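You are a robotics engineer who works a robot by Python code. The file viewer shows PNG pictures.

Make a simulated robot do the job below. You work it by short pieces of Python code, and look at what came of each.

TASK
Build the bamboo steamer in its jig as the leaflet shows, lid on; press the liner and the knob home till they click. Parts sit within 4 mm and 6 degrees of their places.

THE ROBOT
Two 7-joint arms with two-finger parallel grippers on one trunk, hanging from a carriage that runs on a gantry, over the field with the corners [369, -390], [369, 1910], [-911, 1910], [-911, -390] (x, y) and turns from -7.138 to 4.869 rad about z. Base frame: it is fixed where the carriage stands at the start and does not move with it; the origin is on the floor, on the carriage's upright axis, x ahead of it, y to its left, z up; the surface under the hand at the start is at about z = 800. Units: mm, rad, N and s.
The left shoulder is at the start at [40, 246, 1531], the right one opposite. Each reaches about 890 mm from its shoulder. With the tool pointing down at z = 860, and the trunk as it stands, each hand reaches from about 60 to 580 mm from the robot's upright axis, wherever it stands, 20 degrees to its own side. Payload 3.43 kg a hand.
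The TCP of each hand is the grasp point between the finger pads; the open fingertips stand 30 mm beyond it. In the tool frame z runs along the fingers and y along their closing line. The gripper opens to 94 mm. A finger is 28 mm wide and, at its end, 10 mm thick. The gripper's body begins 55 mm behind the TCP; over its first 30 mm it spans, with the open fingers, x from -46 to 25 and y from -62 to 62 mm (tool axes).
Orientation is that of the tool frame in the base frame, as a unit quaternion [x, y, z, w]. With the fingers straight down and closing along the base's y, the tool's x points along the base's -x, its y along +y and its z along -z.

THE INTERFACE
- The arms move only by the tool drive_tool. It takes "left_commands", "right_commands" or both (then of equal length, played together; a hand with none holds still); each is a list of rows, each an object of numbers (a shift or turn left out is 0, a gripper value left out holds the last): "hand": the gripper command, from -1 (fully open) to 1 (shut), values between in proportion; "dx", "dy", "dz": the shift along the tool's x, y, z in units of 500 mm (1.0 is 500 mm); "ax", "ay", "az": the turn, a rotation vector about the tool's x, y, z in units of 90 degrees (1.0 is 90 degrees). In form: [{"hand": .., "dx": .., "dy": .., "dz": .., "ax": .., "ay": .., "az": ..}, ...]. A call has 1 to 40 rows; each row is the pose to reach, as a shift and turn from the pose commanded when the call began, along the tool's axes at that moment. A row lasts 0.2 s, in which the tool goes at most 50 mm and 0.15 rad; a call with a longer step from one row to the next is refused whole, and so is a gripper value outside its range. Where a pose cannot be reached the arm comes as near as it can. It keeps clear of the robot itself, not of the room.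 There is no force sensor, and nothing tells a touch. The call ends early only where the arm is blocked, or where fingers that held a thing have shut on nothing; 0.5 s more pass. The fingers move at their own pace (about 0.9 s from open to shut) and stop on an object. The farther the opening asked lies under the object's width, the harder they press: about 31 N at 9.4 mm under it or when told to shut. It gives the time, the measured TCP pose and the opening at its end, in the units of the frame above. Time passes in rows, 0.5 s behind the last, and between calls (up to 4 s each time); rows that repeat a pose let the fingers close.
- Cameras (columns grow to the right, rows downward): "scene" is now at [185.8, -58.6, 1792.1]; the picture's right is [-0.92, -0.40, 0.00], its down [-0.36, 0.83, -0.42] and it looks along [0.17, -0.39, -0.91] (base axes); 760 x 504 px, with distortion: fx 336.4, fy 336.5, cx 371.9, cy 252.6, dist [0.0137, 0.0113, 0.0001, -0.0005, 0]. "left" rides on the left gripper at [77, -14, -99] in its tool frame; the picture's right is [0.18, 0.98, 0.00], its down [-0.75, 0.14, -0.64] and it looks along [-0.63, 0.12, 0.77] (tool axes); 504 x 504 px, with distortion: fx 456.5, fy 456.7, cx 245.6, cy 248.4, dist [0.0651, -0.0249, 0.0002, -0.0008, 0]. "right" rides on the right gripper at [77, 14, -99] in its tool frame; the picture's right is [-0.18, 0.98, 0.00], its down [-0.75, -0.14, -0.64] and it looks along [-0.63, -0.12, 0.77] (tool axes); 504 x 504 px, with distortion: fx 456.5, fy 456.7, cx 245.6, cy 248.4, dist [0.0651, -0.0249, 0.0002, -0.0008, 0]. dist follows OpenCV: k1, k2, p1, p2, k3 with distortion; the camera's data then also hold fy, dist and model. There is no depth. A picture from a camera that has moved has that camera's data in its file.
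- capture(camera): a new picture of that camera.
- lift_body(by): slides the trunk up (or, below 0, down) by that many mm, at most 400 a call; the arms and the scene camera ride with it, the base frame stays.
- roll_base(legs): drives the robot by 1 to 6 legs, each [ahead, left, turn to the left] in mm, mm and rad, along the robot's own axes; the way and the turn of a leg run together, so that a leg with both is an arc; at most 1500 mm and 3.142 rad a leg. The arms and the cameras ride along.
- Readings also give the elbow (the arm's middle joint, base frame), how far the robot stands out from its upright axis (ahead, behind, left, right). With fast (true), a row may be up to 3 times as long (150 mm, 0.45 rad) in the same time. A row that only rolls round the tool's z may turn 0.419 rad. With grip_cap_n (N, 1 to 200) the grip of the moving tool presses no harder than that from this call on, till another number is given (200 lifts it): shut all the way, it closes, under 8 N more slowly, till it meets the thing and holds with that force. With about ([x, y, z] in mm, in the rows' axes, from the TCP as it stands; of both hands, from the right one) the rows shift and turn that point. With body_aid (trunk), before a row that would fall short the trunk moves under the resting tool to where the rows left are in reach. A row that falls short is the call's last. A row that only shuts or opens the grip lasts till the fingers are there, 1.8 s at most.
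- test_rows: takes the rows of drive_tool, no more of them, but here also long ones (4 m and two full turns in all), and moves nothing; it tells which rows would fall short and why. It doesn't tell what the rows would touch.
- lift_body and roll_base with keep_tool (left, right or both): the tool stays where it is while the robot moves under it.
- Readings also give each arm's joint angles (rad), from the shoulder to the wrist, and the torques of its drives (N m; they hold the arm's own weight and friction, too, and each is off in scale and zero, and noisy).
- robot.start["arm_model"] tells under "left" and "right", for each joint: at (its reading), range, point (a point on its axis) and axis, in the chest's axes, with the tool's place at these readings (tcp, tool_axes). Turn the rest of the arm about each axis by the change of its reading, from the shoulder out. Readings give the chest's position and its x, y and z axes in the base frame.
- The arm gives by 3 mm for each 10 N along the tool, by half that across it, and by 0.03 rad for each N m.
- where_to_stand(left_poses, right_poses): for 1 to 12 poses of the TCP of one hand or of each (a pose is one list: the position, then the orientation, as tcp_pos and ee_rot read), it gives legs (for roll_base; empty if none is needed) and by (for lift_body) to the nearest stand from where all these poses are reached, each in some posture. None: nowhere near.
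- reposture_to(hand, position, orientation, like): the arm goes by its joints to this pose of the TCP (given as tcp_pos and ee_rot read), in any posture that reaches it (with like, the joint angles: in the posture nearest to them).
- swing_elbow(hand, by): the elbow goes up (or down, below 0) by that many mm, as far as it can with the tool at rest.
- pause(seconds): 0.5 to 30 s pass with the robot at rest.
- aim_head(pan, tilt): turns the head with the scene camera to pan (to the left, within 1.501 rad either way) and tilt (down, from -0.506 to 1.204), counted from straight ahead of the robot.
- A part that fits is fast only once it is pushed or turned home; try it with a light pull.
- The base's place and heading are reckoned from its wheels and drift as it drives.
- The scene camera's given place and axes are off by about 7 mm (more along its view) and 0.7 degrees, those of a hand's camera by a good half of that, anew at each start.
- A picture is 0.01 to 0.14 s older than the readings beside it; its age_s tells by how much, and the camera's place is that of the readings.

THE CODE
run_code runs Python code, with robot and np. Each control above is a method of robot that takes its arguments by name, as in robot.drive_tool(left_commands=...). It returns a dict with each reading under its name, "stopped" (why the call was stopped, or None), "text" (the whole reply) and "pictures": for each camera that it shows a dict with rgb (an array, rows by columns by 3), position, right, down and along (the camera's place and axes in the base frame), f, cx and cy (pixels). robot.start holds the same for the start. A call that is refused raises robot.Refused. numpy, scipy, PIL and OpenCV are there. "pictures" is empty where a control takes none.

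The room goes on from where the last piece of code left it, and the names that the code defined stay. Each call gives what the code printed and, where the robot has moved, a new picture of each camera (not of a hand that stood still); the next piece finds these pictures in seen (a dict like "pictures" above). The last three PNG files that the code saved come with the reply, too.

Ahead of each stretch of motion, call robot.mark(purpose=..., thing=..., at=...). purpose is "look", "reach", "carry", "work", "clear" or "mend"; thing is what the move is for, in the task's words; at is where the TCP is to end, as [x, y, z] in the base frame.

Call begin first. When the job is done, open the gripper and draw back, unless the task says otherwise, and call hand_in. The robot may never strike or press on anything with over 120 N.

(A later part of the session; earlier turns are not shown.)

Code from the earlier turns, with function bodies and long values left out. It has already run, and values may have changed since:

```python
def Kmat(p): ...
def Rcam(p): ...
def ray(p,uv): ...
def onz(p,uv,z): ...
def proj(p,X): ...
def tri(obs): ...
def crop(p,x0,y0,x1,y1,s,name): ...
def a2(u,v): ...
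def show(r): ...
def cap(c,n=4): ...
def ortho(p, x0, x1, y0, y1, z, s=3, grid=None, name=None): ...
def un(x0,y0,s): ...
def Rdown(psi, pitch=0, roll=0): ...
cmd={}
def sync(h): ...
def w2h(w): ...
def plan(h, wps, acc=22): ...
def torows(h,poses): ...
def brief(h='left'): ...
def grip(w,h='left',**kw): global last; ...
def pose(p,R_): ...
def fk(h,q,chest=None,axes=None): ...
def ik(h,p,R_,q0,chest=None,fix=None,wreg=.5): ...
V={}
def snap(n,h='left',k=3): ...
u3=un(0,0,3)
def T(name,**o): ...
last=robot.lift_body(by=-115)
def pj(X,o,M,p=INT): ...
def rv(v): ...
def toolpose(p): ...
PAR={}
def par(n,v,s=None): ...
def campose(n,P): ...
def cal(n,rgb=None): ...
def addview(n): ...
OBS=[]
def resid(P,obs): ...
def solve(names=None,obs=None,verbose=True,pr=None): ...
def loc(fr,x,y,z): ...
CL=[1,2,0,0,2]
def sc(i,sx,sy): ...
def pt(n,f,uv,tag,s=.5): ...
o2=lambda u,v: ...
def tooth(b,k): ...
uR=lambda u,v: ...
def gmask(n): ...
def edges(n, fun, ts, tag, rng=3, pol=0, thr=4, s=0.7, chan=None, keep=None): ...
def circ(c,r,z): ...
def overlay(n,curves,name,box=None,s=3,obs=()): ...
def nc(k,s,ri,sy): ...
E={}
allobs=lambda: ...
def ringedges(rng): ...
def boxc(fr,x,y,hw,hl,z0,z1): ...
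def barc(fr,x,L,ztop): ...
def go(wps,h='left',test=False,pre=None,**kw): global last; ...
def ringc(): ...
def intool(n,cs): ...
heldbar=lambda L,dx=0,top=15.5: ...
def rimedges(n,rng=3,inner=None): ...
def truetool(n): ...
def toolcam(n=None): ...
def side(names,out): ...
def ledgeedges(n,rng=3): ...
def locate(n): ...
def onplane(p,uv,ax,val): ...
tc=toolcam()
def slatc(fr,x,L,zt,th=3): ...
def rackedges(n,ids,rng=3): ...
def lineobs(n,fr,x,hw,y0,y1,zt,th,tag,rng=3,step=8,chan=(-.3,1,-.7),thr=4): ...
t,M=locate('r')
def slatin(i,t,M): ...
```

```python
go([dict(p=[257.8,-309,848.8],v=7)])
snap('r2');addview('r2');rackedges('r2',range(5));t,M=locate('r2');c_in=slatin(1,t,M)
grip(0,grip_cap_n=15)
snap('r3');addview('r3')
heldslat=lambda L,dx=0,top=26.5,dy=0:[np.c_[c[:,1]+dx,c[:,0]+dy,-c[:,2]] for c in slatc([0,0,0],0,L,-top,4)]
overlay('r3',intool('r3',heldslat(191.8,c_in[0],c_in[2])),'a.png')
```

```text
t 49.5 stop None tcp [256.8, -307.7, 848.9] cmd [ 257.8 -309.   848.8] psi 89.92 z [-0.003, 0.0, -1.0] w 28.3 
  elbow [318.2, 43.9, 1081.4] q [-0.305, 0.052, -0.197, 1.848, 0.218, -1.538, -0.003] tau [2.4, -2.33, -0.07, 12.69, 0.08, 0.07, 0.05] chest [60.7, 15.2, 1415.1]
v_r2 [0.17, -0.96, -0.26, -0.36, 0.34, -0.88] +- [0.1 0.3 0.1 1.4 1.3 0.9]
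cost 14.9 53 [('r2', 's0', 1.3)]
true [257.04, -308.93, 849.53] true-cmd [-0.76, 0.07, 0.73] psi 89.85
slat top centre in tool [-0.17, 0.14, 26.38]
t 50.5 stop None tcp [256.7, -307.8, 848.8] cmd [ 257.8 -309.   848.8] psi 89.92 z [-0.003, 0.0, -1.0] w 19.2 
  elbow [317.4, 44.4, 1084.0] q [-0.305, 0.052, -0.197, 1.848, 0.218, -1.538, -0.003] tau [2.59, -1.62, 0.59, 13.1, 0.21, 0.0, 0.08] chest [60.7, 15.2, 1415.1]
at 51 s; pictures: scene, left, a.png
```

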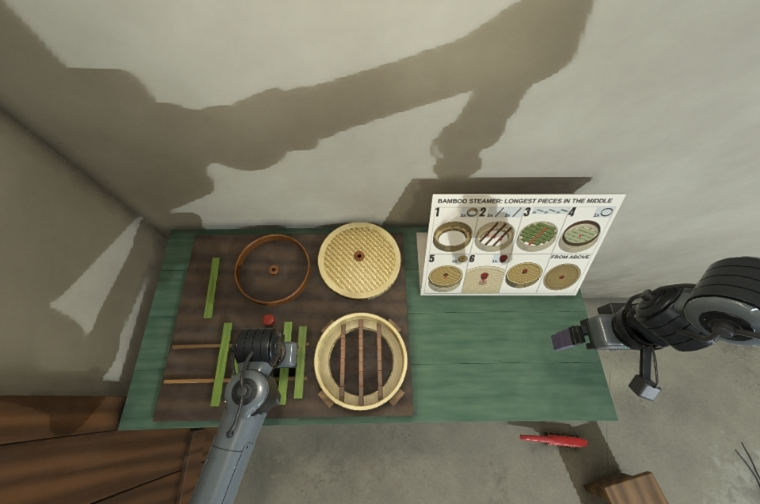

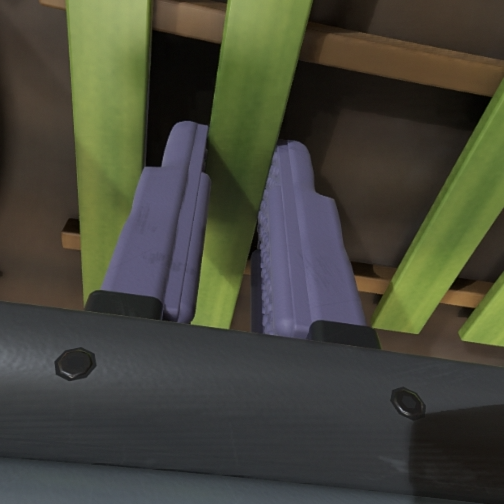

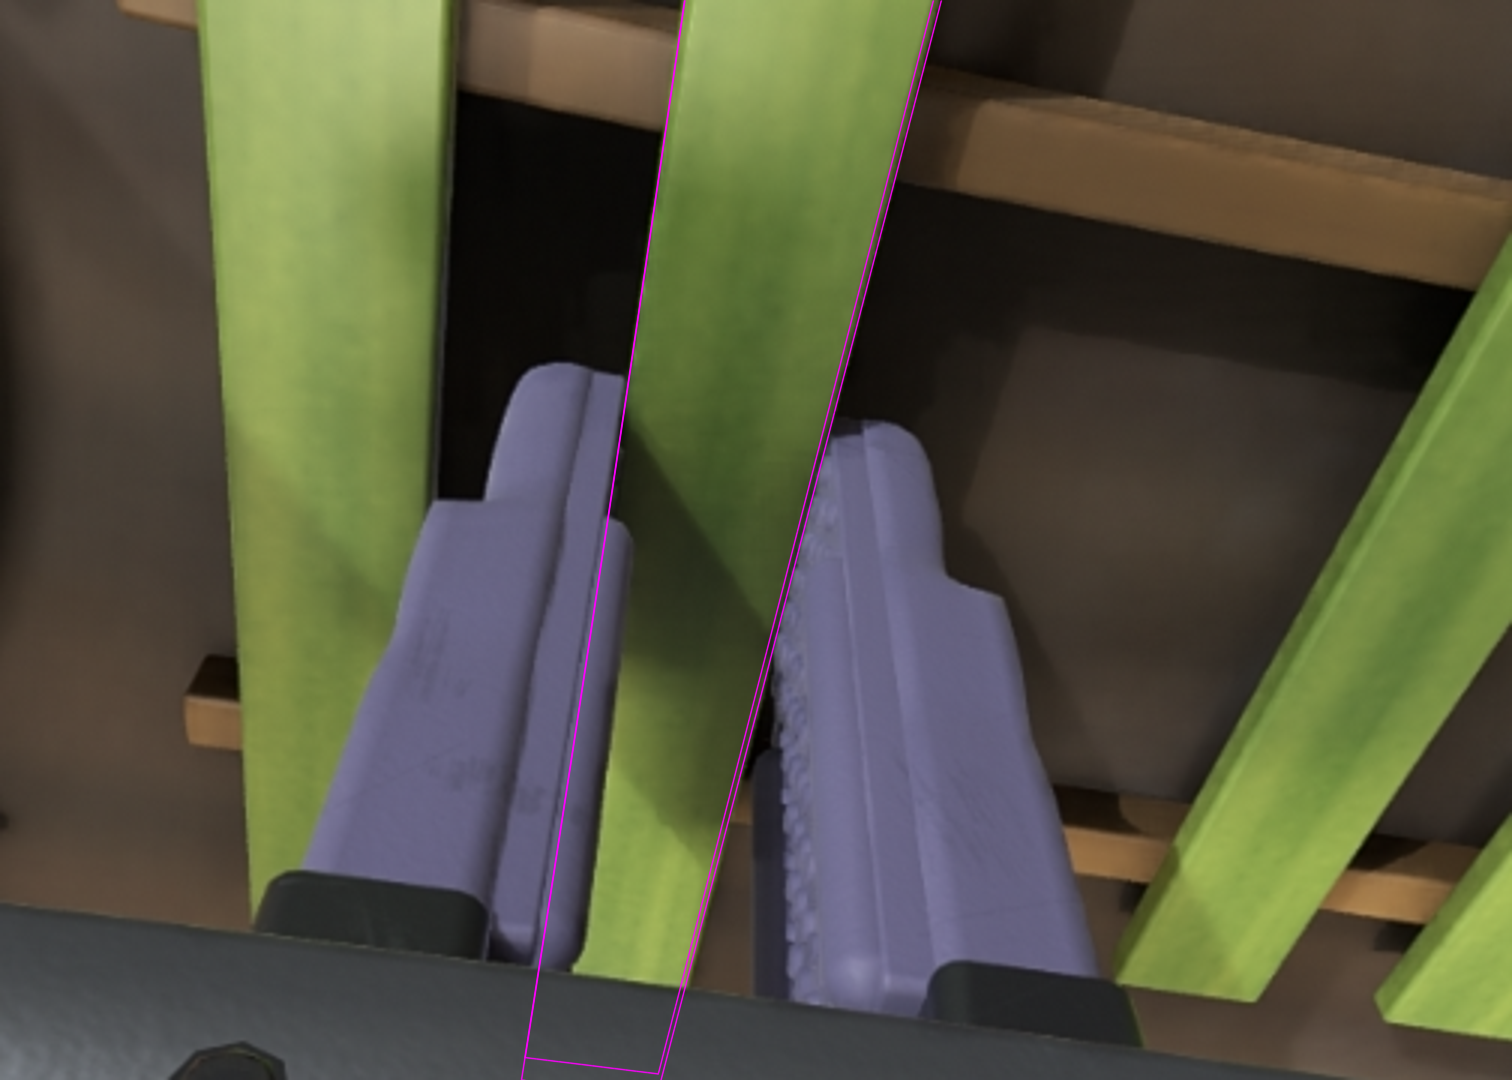

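```python
robot.mark(purpose="carry",thing="long slat",at=[70.8,-320,868])
go([dict(p=[257.8,-309,918],v=25,r=18),dict(p=[70.8,-314,914],R=Rdown(0))])
snap('s');addview('s')
BX=[-45,0,45]
def inbars(): return sum([barc(PAR['ring'],x,L,837.5) for x,L in zip(BX,[171,198,171])],[])
overlay('s',ringc()+inbars()+intool('s',heldslat(191.8,c_in[0],c_in[2])),'a.png')
crop(V['s'],0,0,504,360,3,'b.png')
```

```text
t 54.2 stop None tcp [71.3, -314.7, 914.4] cmd [  70.8 -314.   914. ] psi 0.11 z [-0.002, 0.002, -1.0] w 19.2 
  elbow [286.7, -26.1, 1077.8] q [-0.086, -0.014, -0.56, 1.799, -0.316, -1.744, -0.686] tau [5.5, -8.69, -0.48, 12.12, 0.17, 0.13, 0.22] chest [60.8, 15.2, 1415.1]
at 54 s; pictures: scene, left, a.png, b.png
```

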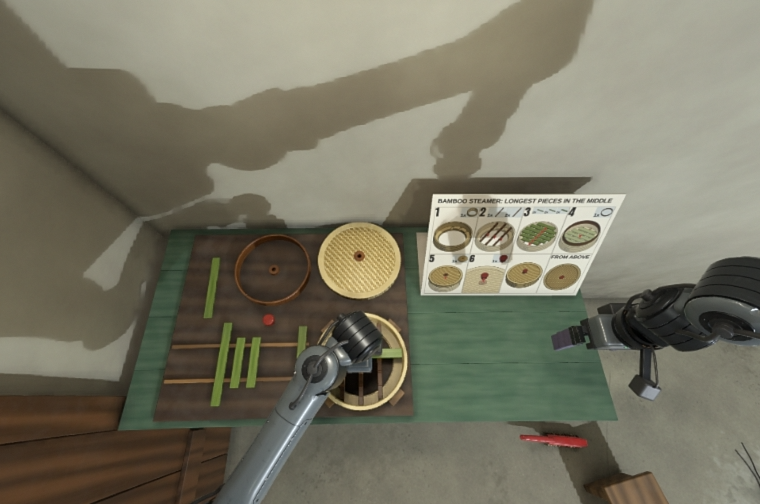

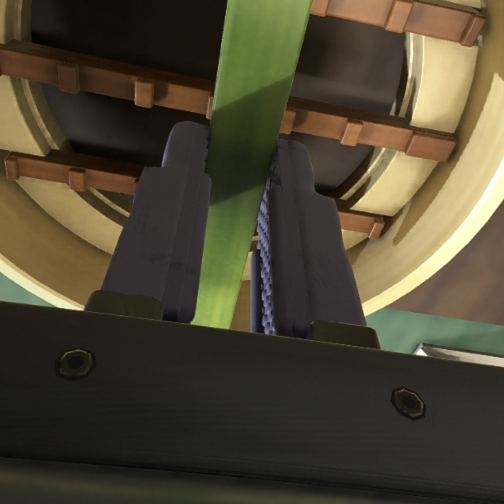

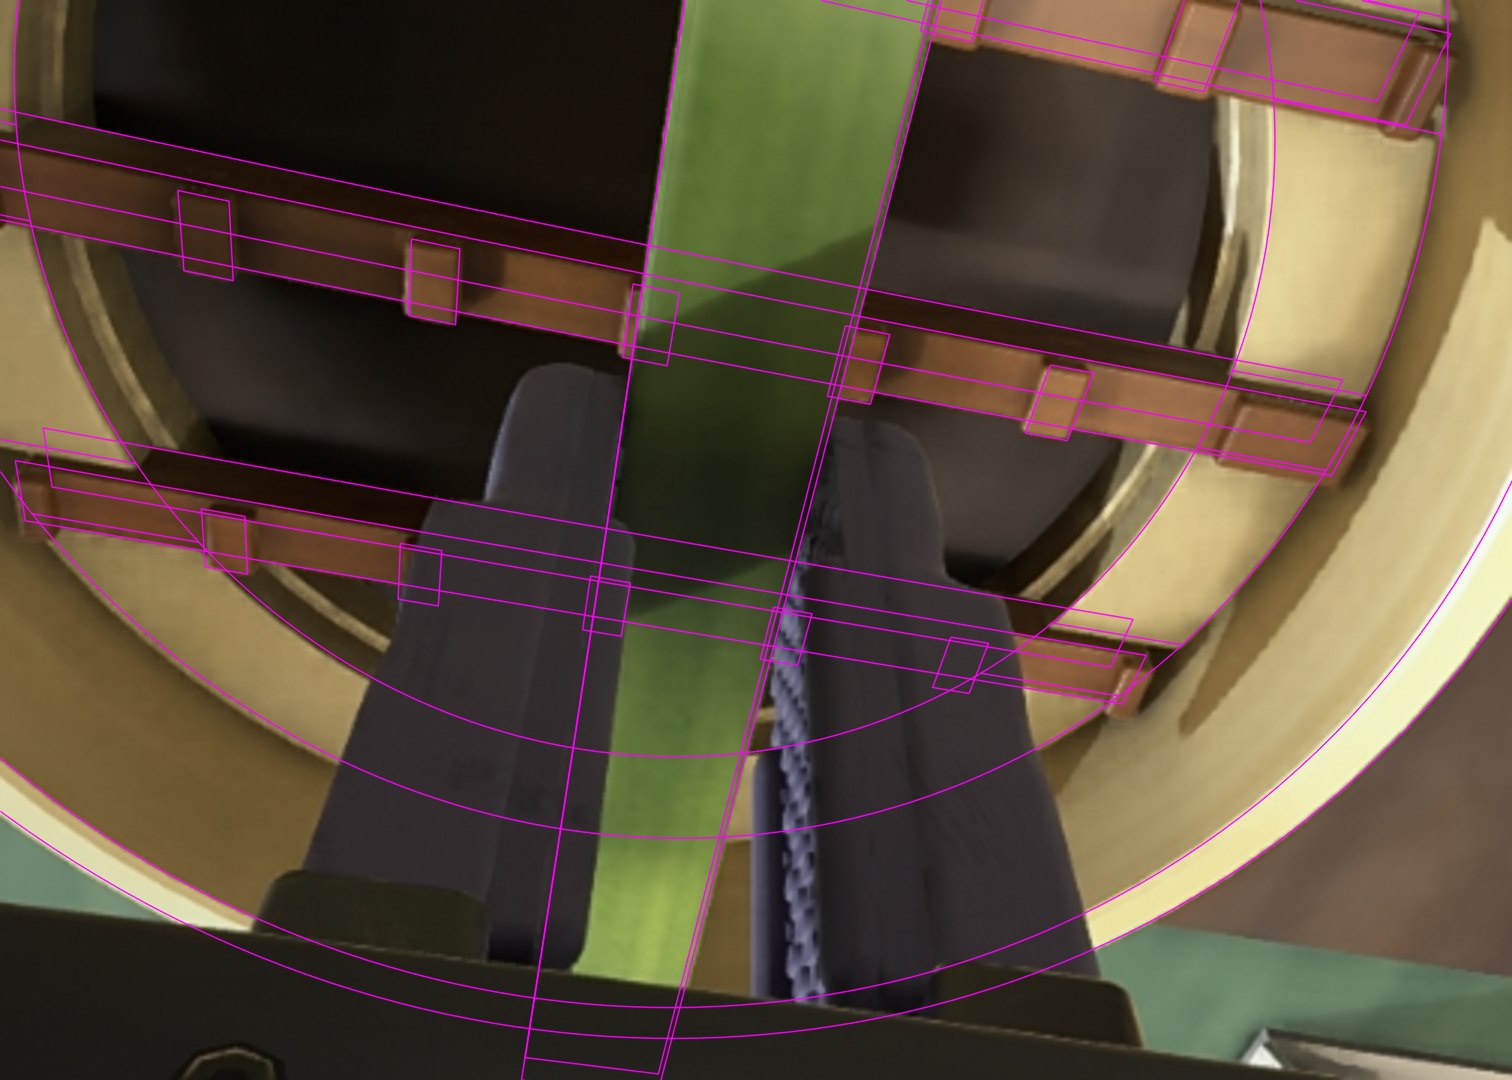

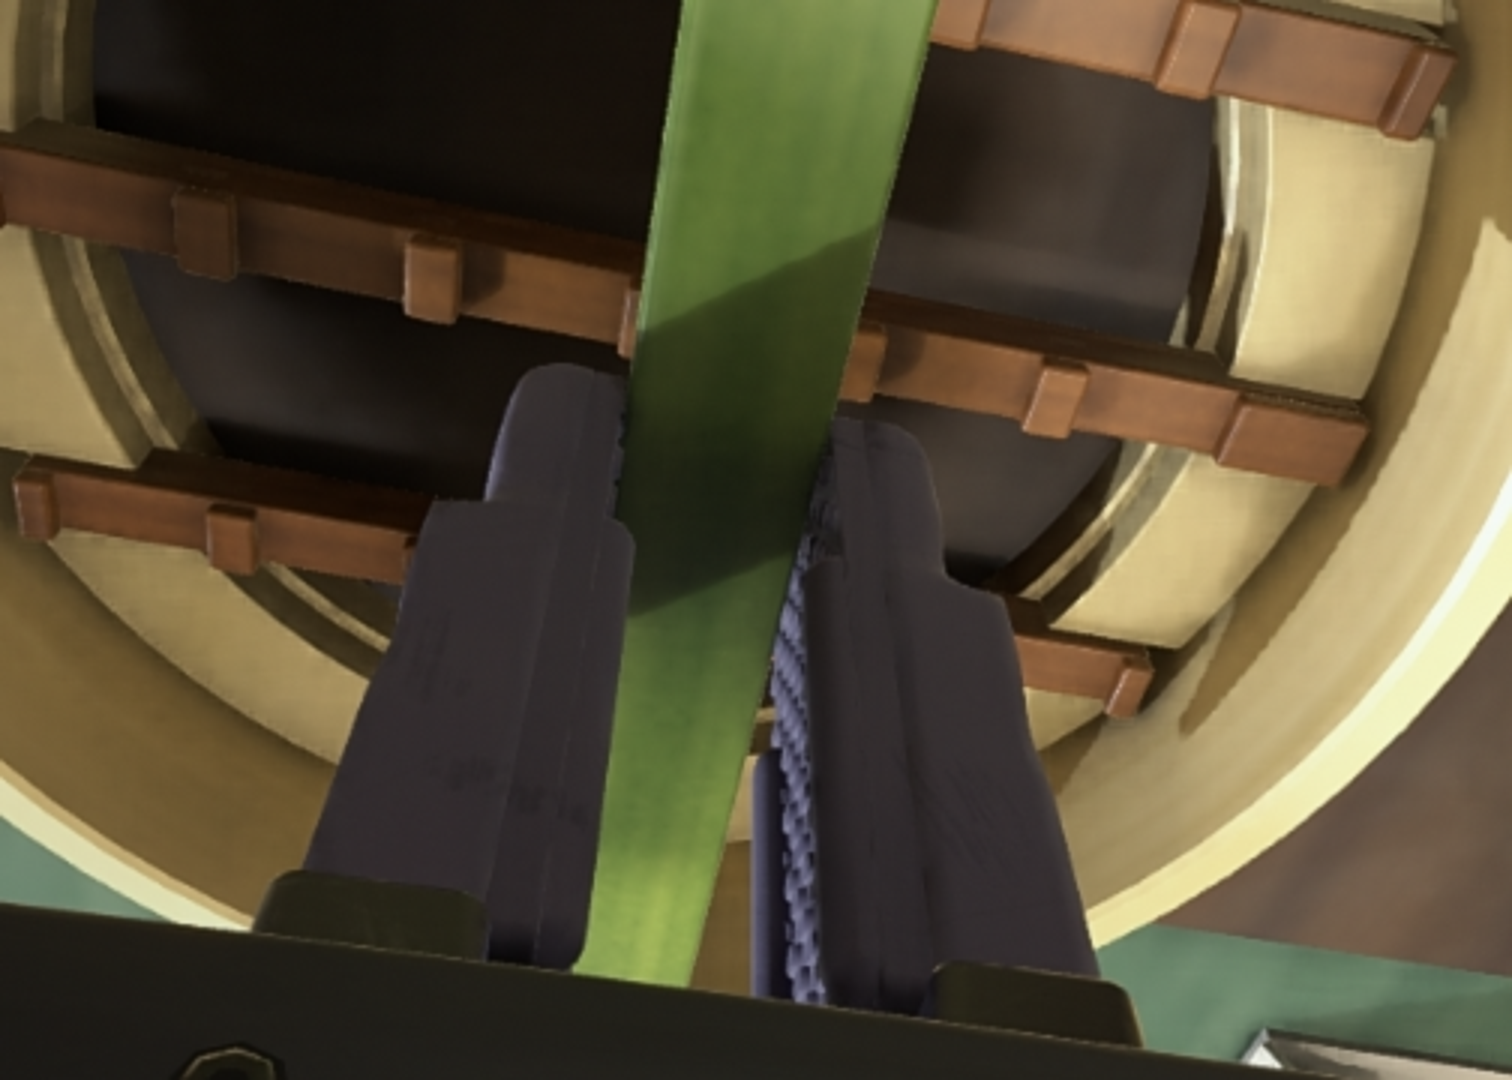

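```python
par('ibx',[-45,0,45],1);par('iby',[0,0,0],1);par('ibz',837.5,2)
def itooth(b,k): return lambda P:loc(P['ring'],P['ibx'][b],P['iby'][b]+28*k,P['ibz'][0])
def teeth(n,d):
    for (b,k),uv in d.items(): pt(n,itooth(b,k),u3(*uv),'it%d %d'%(b,k),.7)
teeth('s',{(1,-2):(203,233),(1,-1):(431,280),(1,2):(1055,402),(2,2):(1196,49),(0,-2):(230,541)})
teeth('k',{(1,0):(1227,351),(1,-1):(1117,597),(1,-2):(1032,788)})
teeth('o',{(1,1):(264,169),(1,0):(274,454),(1,-1):(282,672),(1,-2):(287,847)})
rimedges('s')
solve(None,allobs(),pr=['mount','ring','rz','rr','ibx','iby','ibz','v_s','sz','rack'])
print(truetool('s')[0])
go([dict(p=[70.6,-314,888],v=18,r=8),dict(p=[70.6,-319.5,873],v=12)])
snap('t');addview('t')
def inbars(): return sum([barc(PAR['ring']+[0,PAR['iby'][b],0],PAR['ibx'][b],[171,198,171][b],PAR['ibz'][0])[2:] for b in range(3)],[])
overlay('t',inbars(),'a.png');print(truetool('t')[0])
```

```text
mount [-3.18, 4.84, 2.59, 8.9, 0.65, -5.7] +- [0.4 0.3 0.5 1.  1.3 1. ]
rack [350.0, -308.55, 0.09] +- [0.  0.4 0.1]
sz [823.39, 813.09] +- [0.6 1. ]
ring [70.83, -305.67, 0.04] +- [0.3 0.3 0.1]
rr [107.78, 99.93, 80.39, 78.17] +- [0.2 0.3 0.2 0.2]
rz [869.36, 830.28, 810.51] +- [0.6 0.6 0.6]
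v_s [0.06, -0.1, -0.07, -0.2, -0.15, -0.1] +- [0.4 0.4 0.3 1.4 1.5 1.5]
ibx [-44.85, 0.49, 44.81] +- [1.  0.3 1. ]
iby [0.07, 0.2, -0.08] +- [1.  0.4 1. ]
ibz [837.45] +- [0.8]
cost 374.5 1024 [('d', 'b7 n', 0.8), ('e', 'b7 n', 0.9), ('b', 'n1 1 2', 0.8), ('g', 'n', 0.8), ('g', 'n', 1.1), ('h', 'n', 1.6), ('h', 'n', 1.7), ('s', 'it1 -2', 204.5), ('s', 'it1 -1', 101.4), ('s', 'it1 2', 205.3), ('s', 'it2 2', 247.9), ('s', 'it0 -2', 173.7), ('k', 'it1 0', 62.9), ('k', 'it1 -1', 48.9), ('k', 'it1 -2', 39.4), ('k', 'in', 2.0), ('o', 'ledge', 0.9), ('r2', 's0', 1.2)]
[  71.9 -314.6  914.5]
t 55.4 stop None tcp [69.9, -318.8, 872.3] cmd [  70.6 -319.5  873. ] psi 0.11 z [-0.002, 0.002, -1.0] w 19.2 
  elbow [290.7, -37.4, 1075.8] q [-0.052, 0.012, -0.585, 1.67, -0.311, -1.623, -0.66] tau [5.18, -8.16, -0.73, 13.56, 0.11, 0.11, 0.12] chest [60.7, 15.2, 1415.1]
[  69.8 -318.6  872.5]
at 55 s; pictures: scene, left, a.png
```

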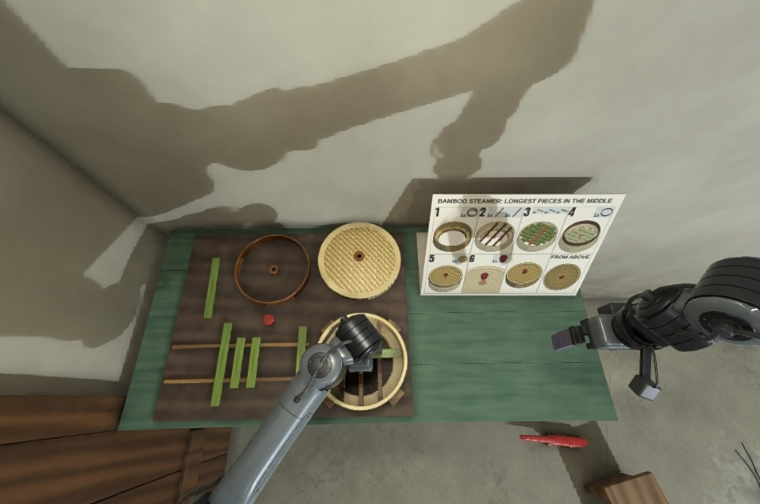

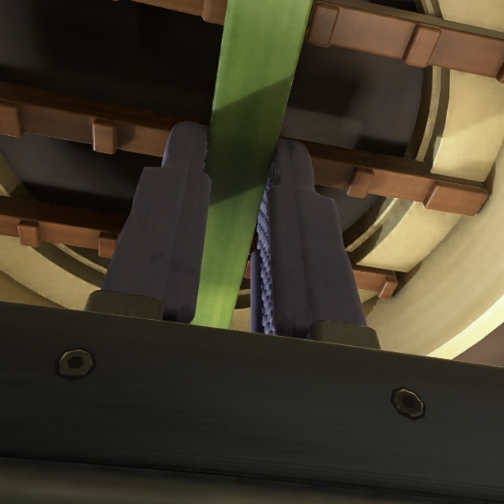

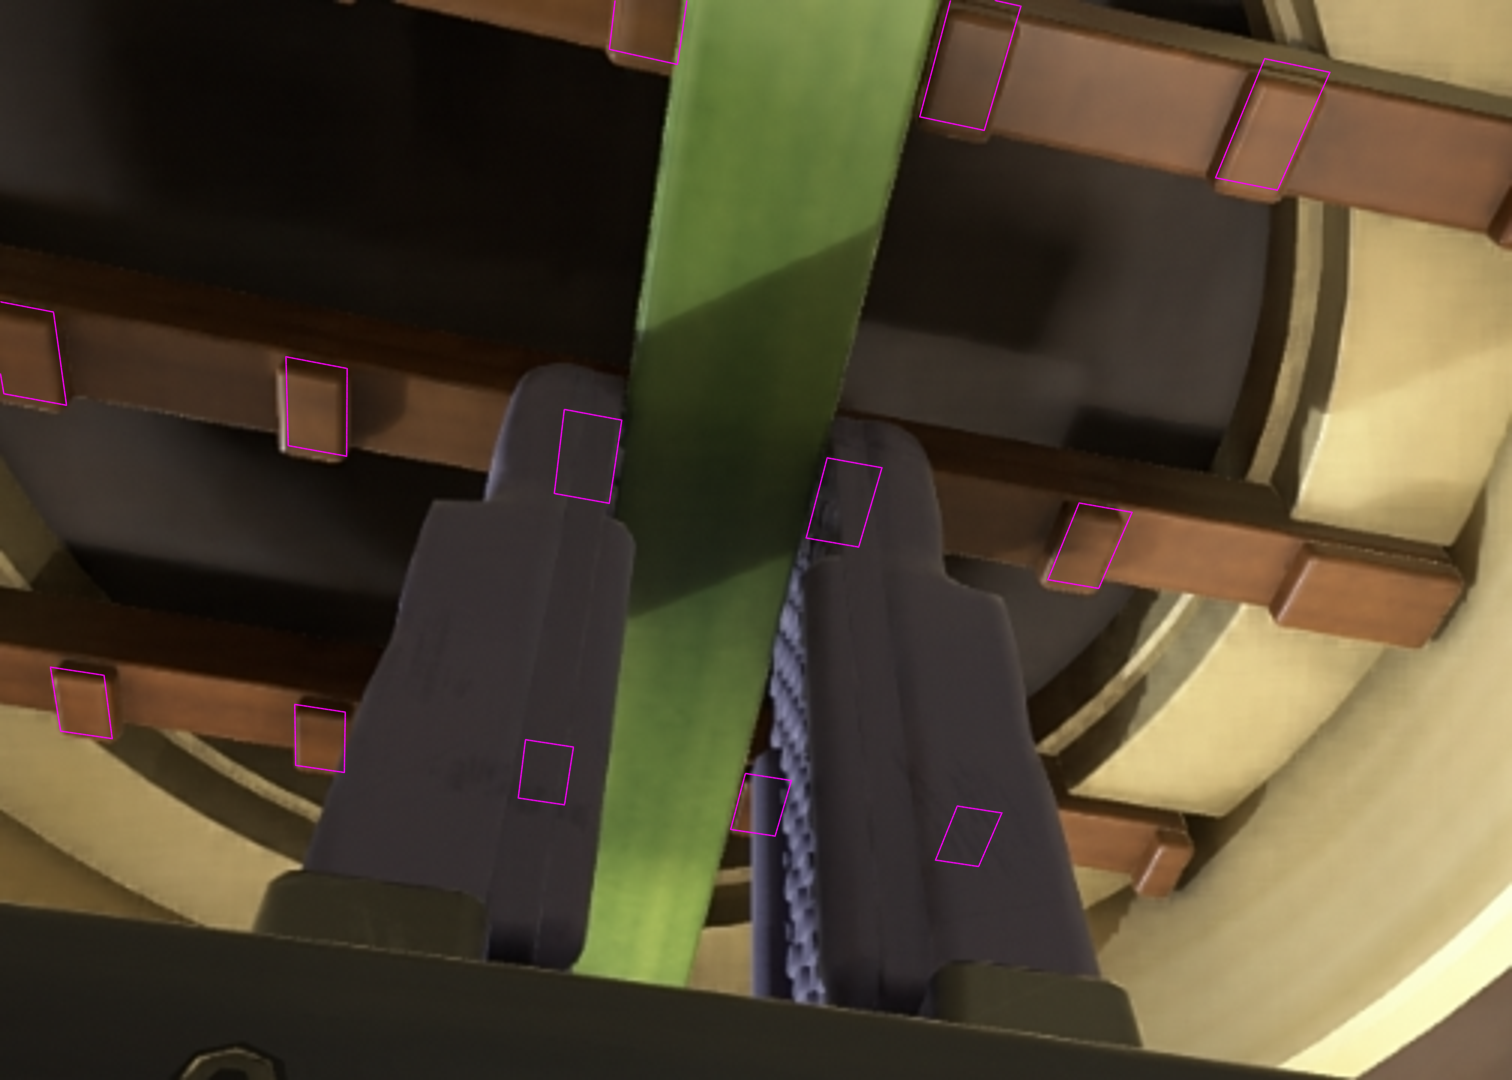

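```python
OBS[:]=[o for o in OBS if not(o[5].startswith('it') and o[0] in 'sk')]
teeth('s',{(1,2):(203,233),(1,1):(431,280),(1,-2):(1055,402),(2,-2):(1196,49),(0,2):(230,541)})
teeth('k',{(1,1):(1227,351),(1,0):(1117,597),(1,-1):(1032,788)})
teeth('t',{(1,1):(313,412),(1,-2):(1085,552),(2,-1):(968,78),(2,-2):(1271,139),(0,2):(85,704),(0,1):(321,740)})
E['ki']=None
solve(None,allobs(),pr=['mount','ring','rz','rr','ibx','iby','ibz','v_s','v_t','sz','rack'])
def slot_err(n,k,dx=0):
    t,M=truetool(n);out=[]
    for b in range(3):
        c=((itooth(b,k)(PAR)-t)@M)[0];out.append(c)
    out=np.array(out);print('tool',np.round(t,2).tolist(),'slot centres in tool (x,y,z)',np.round(out,2).tolist(),'-> move base y by %.2f, x by %.2f'%(-out[:,1].mean(),PAR['ring'][0]-t[0]-dx));return out
slot_err('t',-.5);
```

```text
mount [-3.0, 4.84, 2.38, 9.06, 0.63, -5.79] +- [0.3 0.3 0.5 1.  1.2 1. ]
rack [350.0, -308.38, 0.1] +- [0.  0.3 0.1]
sz [823.58, 813.27] +- [0.6 1. ]
ring [70.8, -305.48, 0.02] +- [0.2 0.3 0.1]
rr [107.76, 99.91, 80.37, 78.14] +- [0.2 0.3 0.1 0.2]
rz [869.58, 830.5, 810.74] +- [0.6 0.6 0.6]
v_s [-0.04, 0.11, 0.01, -0.07, -0.21, 0.11] +- [0.3 0.3 0.2 1.4 1.4 1.3]
ibx [-44.45, 0.42, 44.25] +- [0.3 0.2 0.2]
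iby [-0.85, 0.01, -0.84] +- [0.3 0.2 0.2]
ibz [837.66] +- [0.5]
v_t [0.23, -0.3, -0.23, 0.16, 0.09, 0.4] +- [0.3 0.3 0.3 1.4 1.5 1.3]
cost 116.7 1037 [('d', 'b7 n', 0.8), ('e', 'b7 n', 0.9), ('tool', 'fing', 0.7), ('tool', 'fing', 0.9), ('b', 'n1 1 2', 0.8), ('g', 'n', 0.8), ('g', 'n', 1.1), ('h', 'n', 1.6), ('h', 'n', 1.7), ('o', 'ledge', 0.9), ('r2', 's0', 1.2)]
tool [70.03, -318.92, 872.25] slot centres in tool (x,y,z) [[-43.62, 1.39, 34.66], [1.25, 0.59, 34.59], [45.08, 1.51, 34.52]] -> move base y by -1.17, x by 0.77
at 55 s; pictures: none, as the robot has not moved
```

```python
go([dict(p=[71.2,-320.6,868.2],v=5)])
snap('u');addview('u')
overlay('u',inbars(),'a.png');slot_err('u',-.5);
```

```text
t 56.0 stop None tcp [71.7, -319.6, 870.1] cmd [  71.2 -320.6  868.2] psi 0.11 z [-0.002, 0.002, -1.0] w 19.2 
  elbow [293.6, -37.3, 1075.9] q [-0.051, 0.014, -0.583, 1.663, -0.311, -1.616, -0.66] tau [5.47, -7.01, 0.05, 10.74, 0.06, 0.27, 0.02] chest [60.7, 15.3, 1415.1]
tool [72.09, -319.89, 869.75] slot centres in tool (x,y,z) [[-45.69, 0.42, 32.15], [-0.82, -0.39, 32.1], [43.01, 0.51, 32.04]] -> move base y by -0.18, x by -1.29
at 56 s; pictures: scene, a.png
```

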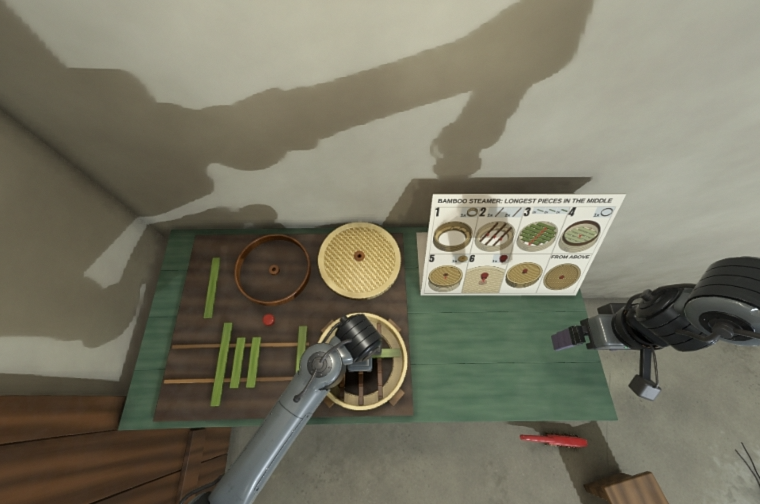

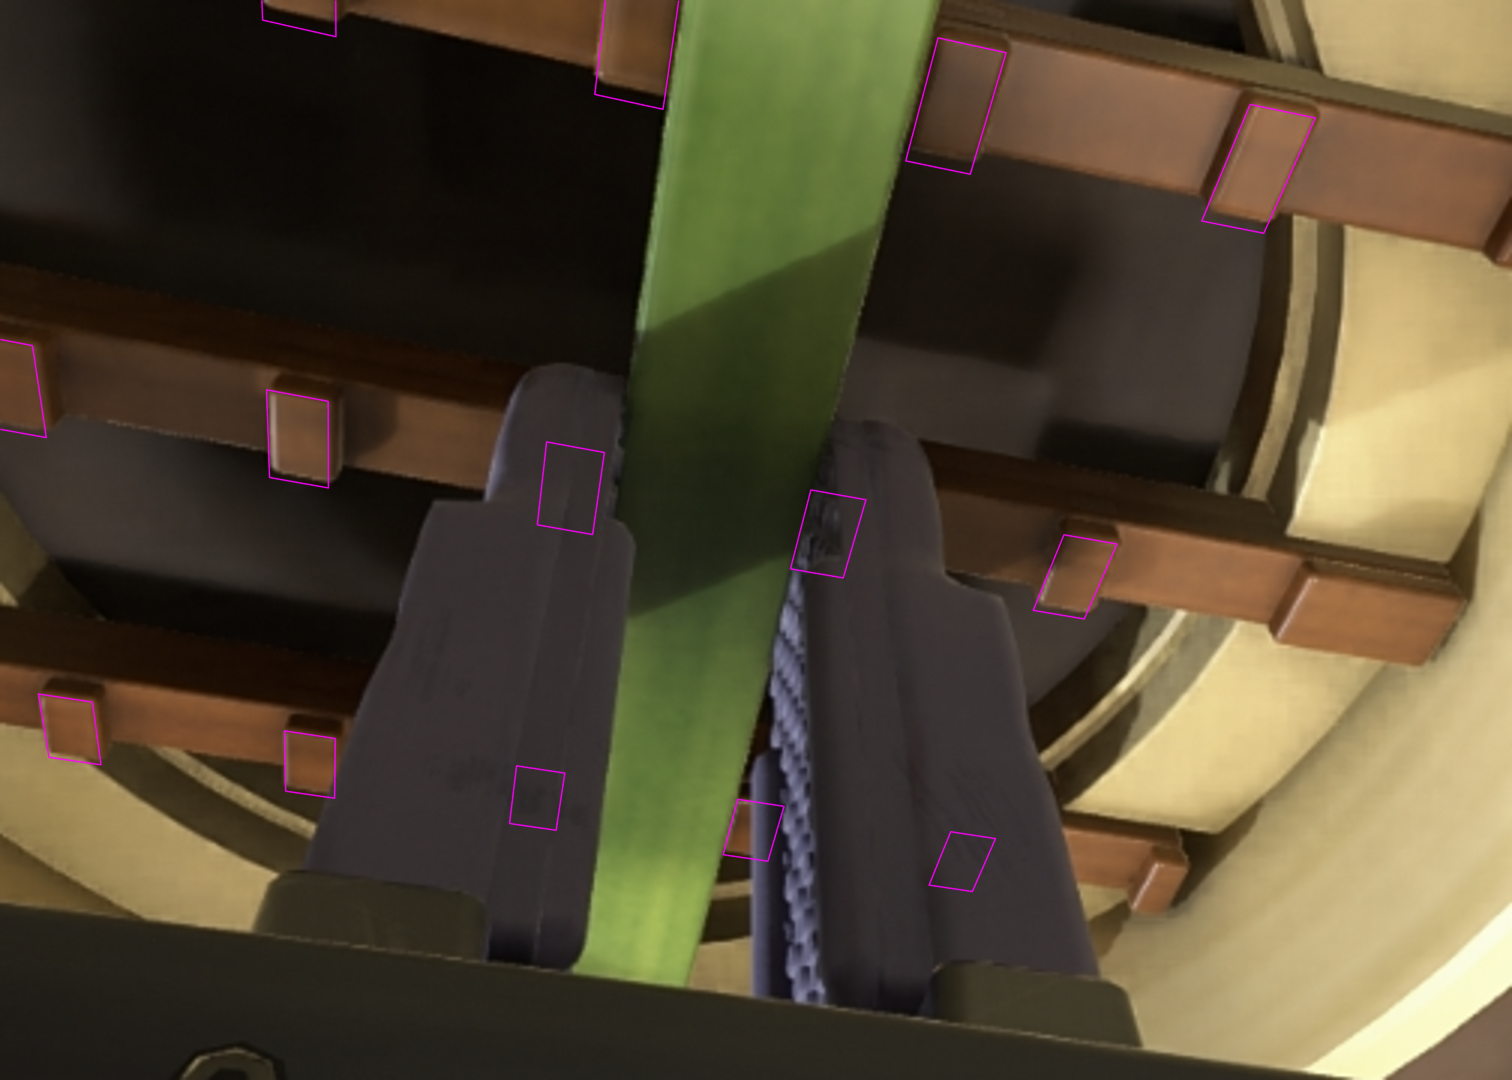

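```python
teeth('u',{(1,1):(301,435),(1,-2):(1079,572),(2,-1):(961,99),(2,-2):(1266,161),(0,2):(73,725),(0,1):(311,760)})
locate('u');slot_err('u',-.5);
d=np.abs(V['u']['rgb'].astype(int)-V['t']['rgb'].astype(int))
def slatedges(n):
    im=V[n]['rgb'].astype(float);g=im[...,1]-.5*im[...,0]-.5*im[...,2];o=[]
    for v in(5,60,100):
        row=g[v-2:v+3,195:330].mean(0);m=np.median(row[45:80])/2;ix=np.where(row>m)[0];a,b=ix[0],ix[-1]
        o.append((round(195+a-(row[a]-m)/(row[a]-row[a-1]),1),round(195+b+(row[b]-m)/(row[b]-row[min(b+1,len(row)-1)]+1e-6),1)))
    return np.array(o).ravel()
for n in('r3','s','t','u'): print(n,slatedges(n))
```

```text
v_u [-0.77, 0.34, -0.03, 0.12, 0.38, -0.08] +- [0.1 0.1 0.2 1.4 1.5 1.1]
cost 2.8 18 []
true [71.32, -319.55, 869.72] true-cmd [0.12, 1.05, 1.52] psi 0.08
tool [71.32, -319.55, 869.72] slot centres in tool (x,y,z) [[-44.91, 0.77, 32.14], [-0.04, -0.04, 32.07], [43.78, 0.86, 32.0]] -> move base y by -0.53, x by -0.52
r3 [226.1 310.7 218.4 296.6 212.5 286.5]
s [226.3 311.  218.4 297.  212.2 287.2]
t [226.5 311.4 218.3 297.  211.8 287.2]
u [226.3 311.2 218.4 297.1 211.9 287.2]
at 56 s; pictures: none, as the robot has not moved
```

```python
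robot.mark(purpose="clear",thing="long slat",at=[71.2,-320.6,920])
grip(26)
snap('v');addview('v');print(slatedges('v'))
def inslat(k,L,zt=837,dx=0,dy=0): return slatc([PAR['ring'][0]+dx,PAR['ring'][1]+28*k-.5+dy,90],0,L,zt,4)
overlay('v',inbars()+inslat(-.5,191.8),'a.png');crop(V['v'],160,0,380,140,7,'b.png')
```

```text
t 56.8 stop None tcp [71.5, -319.8, 870.2] cmd [  71.2 -320.6  868.2] psi 0.11 z [-0.002, 0.002, -1.0] w 25.9 
  elbow [293.6, -37.3, 1075.9] q [-0.051, 0.014, -0.583, 1.663, -0.311, -1.616, -0.66] tau [4.64, -7.29, 0.31, 11.53, 0.11, 0.01, 0.06] chest [60.7, 15.2, 1415.1]
[227.  307.9 218.7 292.9 213.6 284.4]
at 57 s; pictures: scene, left, a.png, b.png
```

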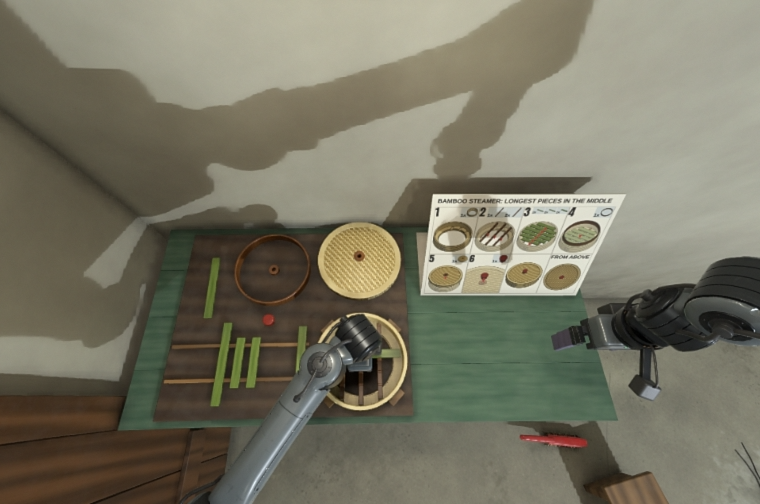

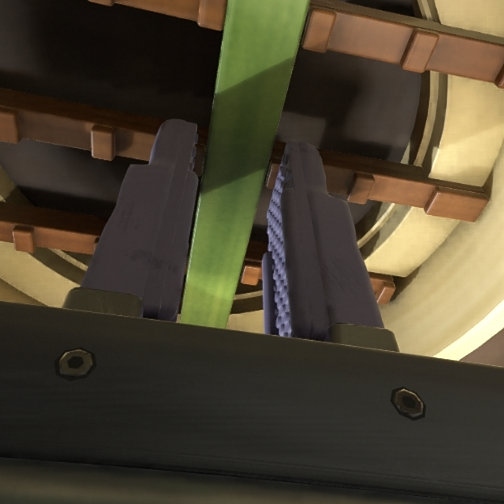

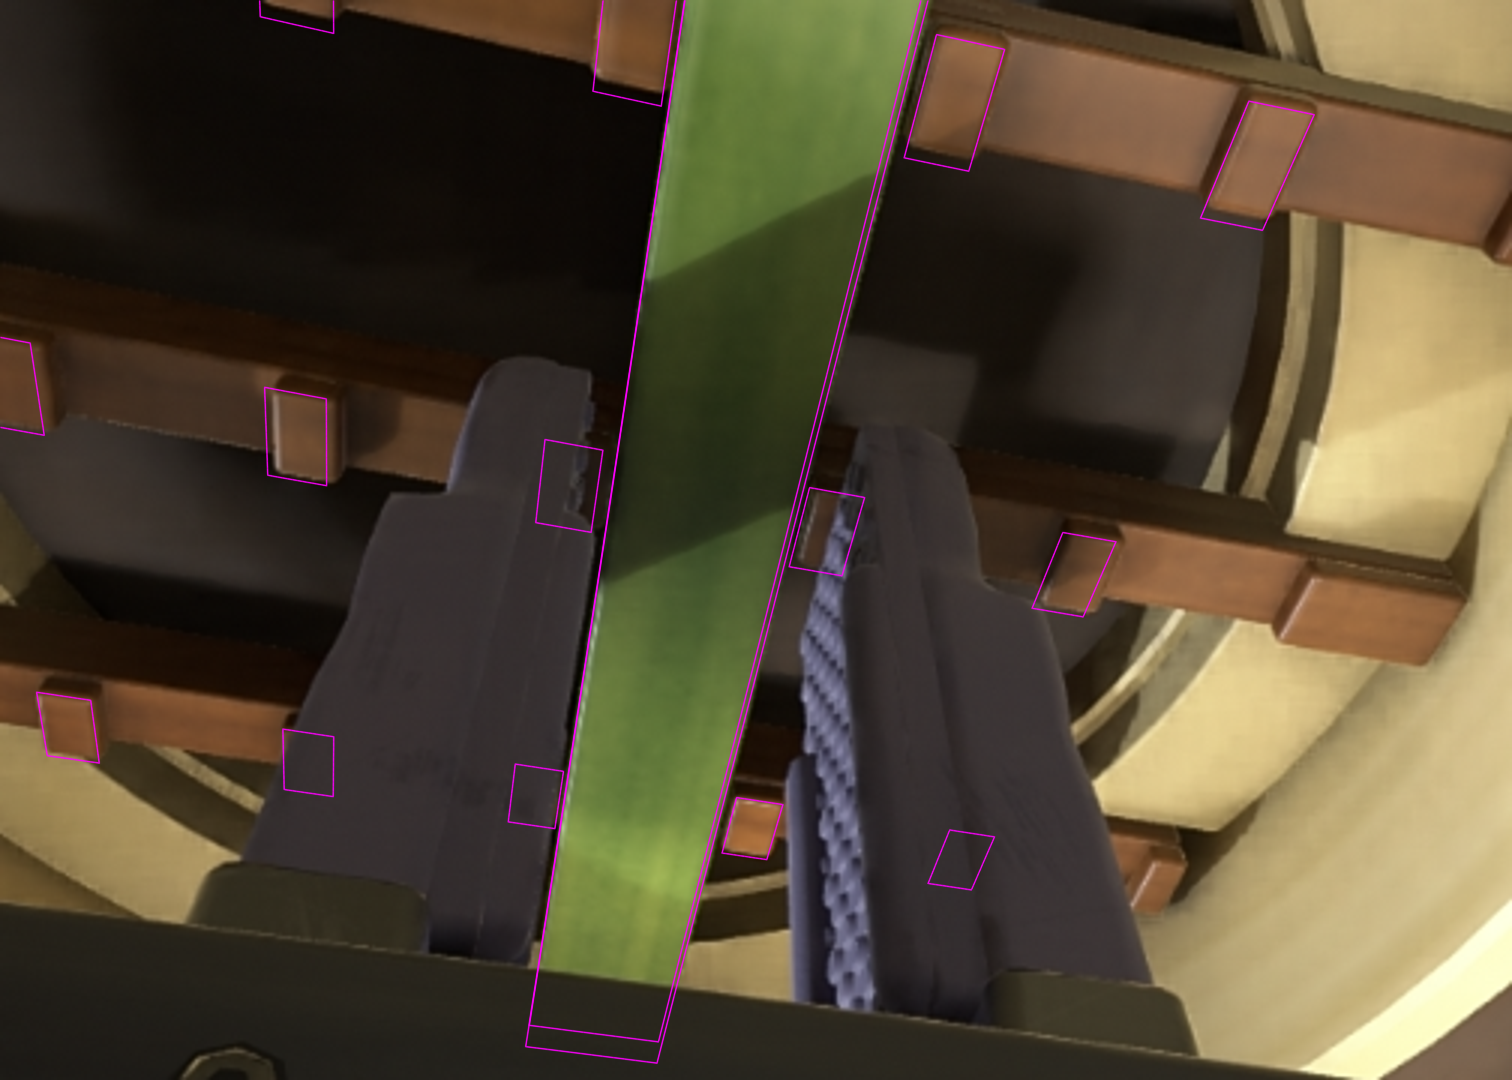

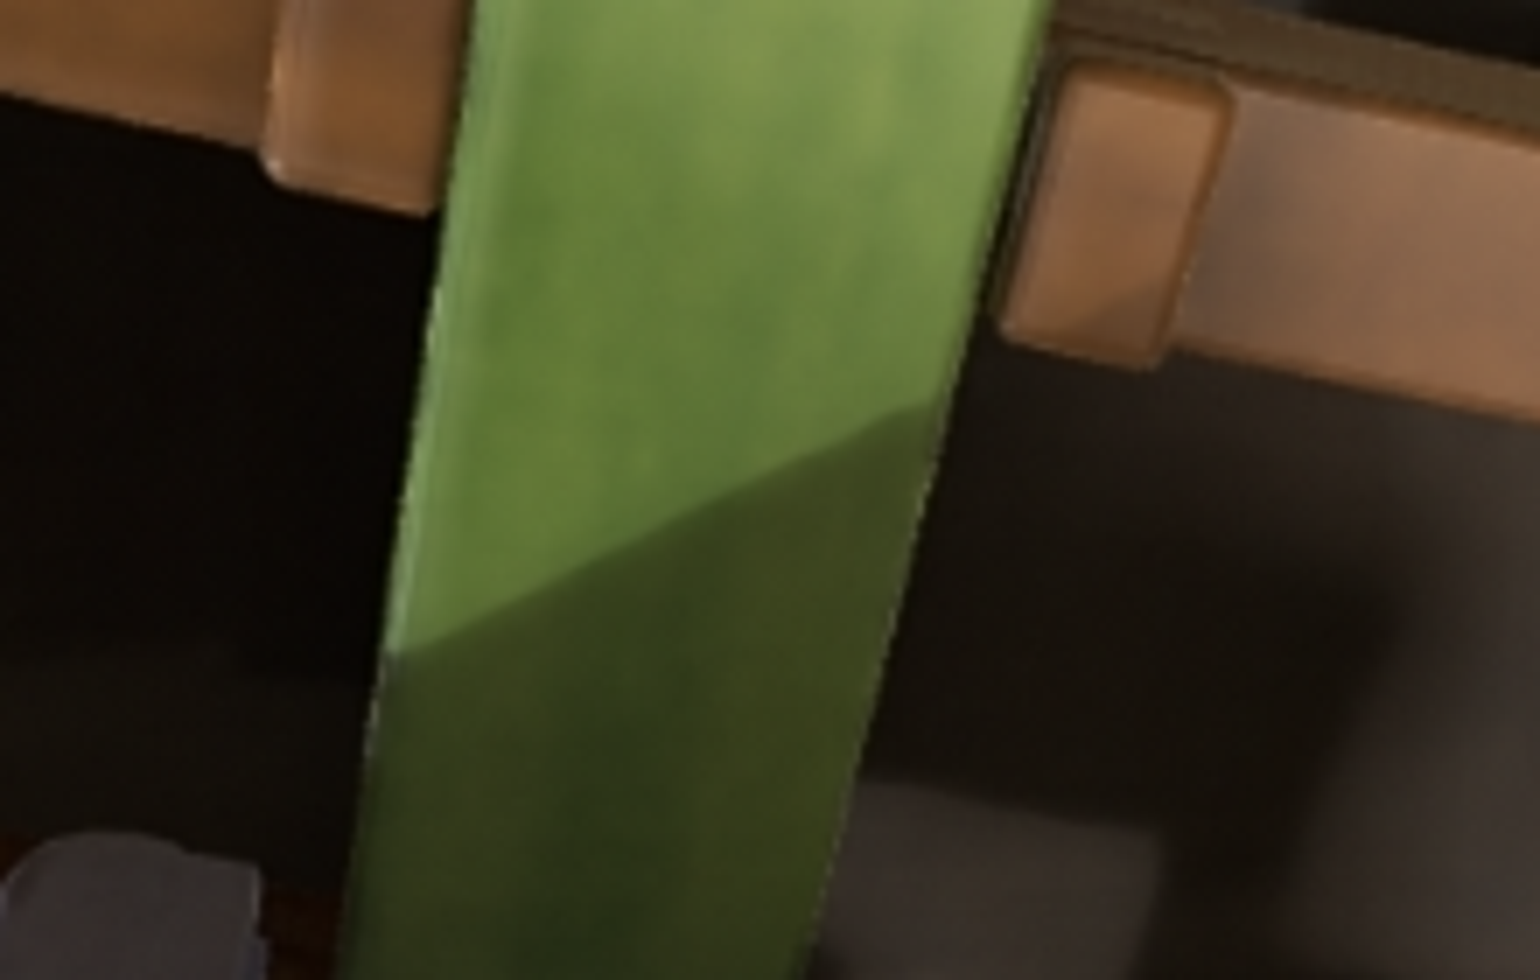

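```python
cnt=[0]
def nv():
    cnt[0]+=1;n='w%d'%cnt[0];snap(n);addview(n);return n
RACK=[0,2,3,4]
def pick(i,name):
    global c_in
    c=sc(i,0,0)(PAR)[0];p=cmd['left'][0];tg=np.array([c[0],c[1],c[2]+27.6])
    robot.mark(purpose="reach",thing=name,at=tg.tolist())
    go([dict(p=[p[0],p[1],922],v=30,r=14),dict(p=[c[0],c[1],915 if c[0]<300 else 900],R=Rdown(90),w=29.2,r=18),dict(p=tg,v=16)])
    n=nv();rackedges(n,RACK,5);solve(['v_'+n],[o for o in allobs() if o[0]==n],verbose=False);rackedges(n,RACK,2);t,M=locate(n);c_in=slatin(i,t,M)
    if not 25.8<c_in[2]<28.1:
        go([dict(p=cmd['left'][0]+[0,0,float(np.clip(27.2-c_in[2],-2.5,2.5))],v=5)])
        n=nv();rackedges(n,RACK,5);solve(['v_'+n],[o for o in allobs() if o[0]==n],verbose=False);rackedges(n,RACK,2);t,M=locate(n);c_in=slatin(i,t,M)
    S=cap('scene',3);crop(S,305,305,420,420,7,'b.png')
    grip(0);RACK.remove(i)
    return 18<last['left_width']<21
def bring(k,name,inset=8):
    p=cmd['left'][0];x=PAR['ring'][0]-c_in[0];y=PAR['ring'][1]+28*k-.5-.5;ye=y-np.sign(k)*inset
    robot.mark(purpose="carry",thing=name,at=[float(x),float(y),869])
    go([dict(p=[p[0],p[1],922],v=25,r=16),dict(p=[x,ye,920],R=Rdown(0),r=10),dict(p=[x,ye,888],v=18,r=6),dict(p=[x,y,874],v=12)])
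    n=nv();print(n,slatedges(n));overlay(n,inbars(),'a.png');slot_err(n,k,c_in[0]);return n
if pick(4,'second long slat'): n=bring(.5,'second long slat')
```

```text
t 60.8 stop None tcp [407.0, -308.2, 850.2] cmd [ 408.9 -308.3  851.2] psi 89.68 z [0.0, 0.006, -1.0] w 29.0 
  elbow [283.7, 31.1, 1079.4] q [-0.26, -0.091, 0.319, 1.822, 0.127, -1.548, -0.449] tau [2.93, 1.86, -0.44, 12.87, -0.03, 0.16, 0.06] chest [60.6, 15.2, 1415.1]
v_w1 [0.27, 0.0, -0.0, 0.07, 0.05, -0.61] +- [0.1 0.4 0.2 1.5 1.5 1. ]
cost 4.3 36 []
true [406.98, -308.04, 850.55] true-cmd [-1.95, 0.24, -0.63] psi 89.78
slat top centre in tool [-0.32, 1.96, 26.96]
t 61.7 stop None tcp [407.1, -308.2, 850.2] cmd [ 408.9 -308.3  851.2] psi 90.16 z [0.001, 0.004, -1.0] w 19.5 
  elbow [283.7, 31.1, 1079.4] q [-0.26, -0.091, 0.318, 1.822, 0.131, -1.55, -0.443] tau [3.63, 2.69, 0.53, 12.6, 0.12, -0.12, 0.13] chest [60.7, 15.2, 1415.1]
t 65.9 stop None tcp [69.8, -291.1, 872.4] cmd [  71.1 -292.5  874. ] psi -0.11 z [0.002, -0.002, -1.0] w 19.3 
  elbow [305.7, -22.9, 1075.5] q [-0.099, 0.058, -0.635, 1.737, -0.309, -1.625, -0.613] tau [3.27, -8.03, -0.08, 13.77, 0.0, 0.05, 0.02] chest [60.8, 15.3, 1415.4]
w2 [     226.7      311.1      218.6  7150329.       212.1 12150329. ]
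tool [70.74, -291.26, 872.7] slot centres in tool (x,y,z) [[-44.46, 1.08, 34.97], [0.41, 0.15, 35.04], [44.24, 0.94, 35.12]] -> move base y by -0.72, x by 0.37
at 66 s; pictures: scene, left, b.png, a.png
```

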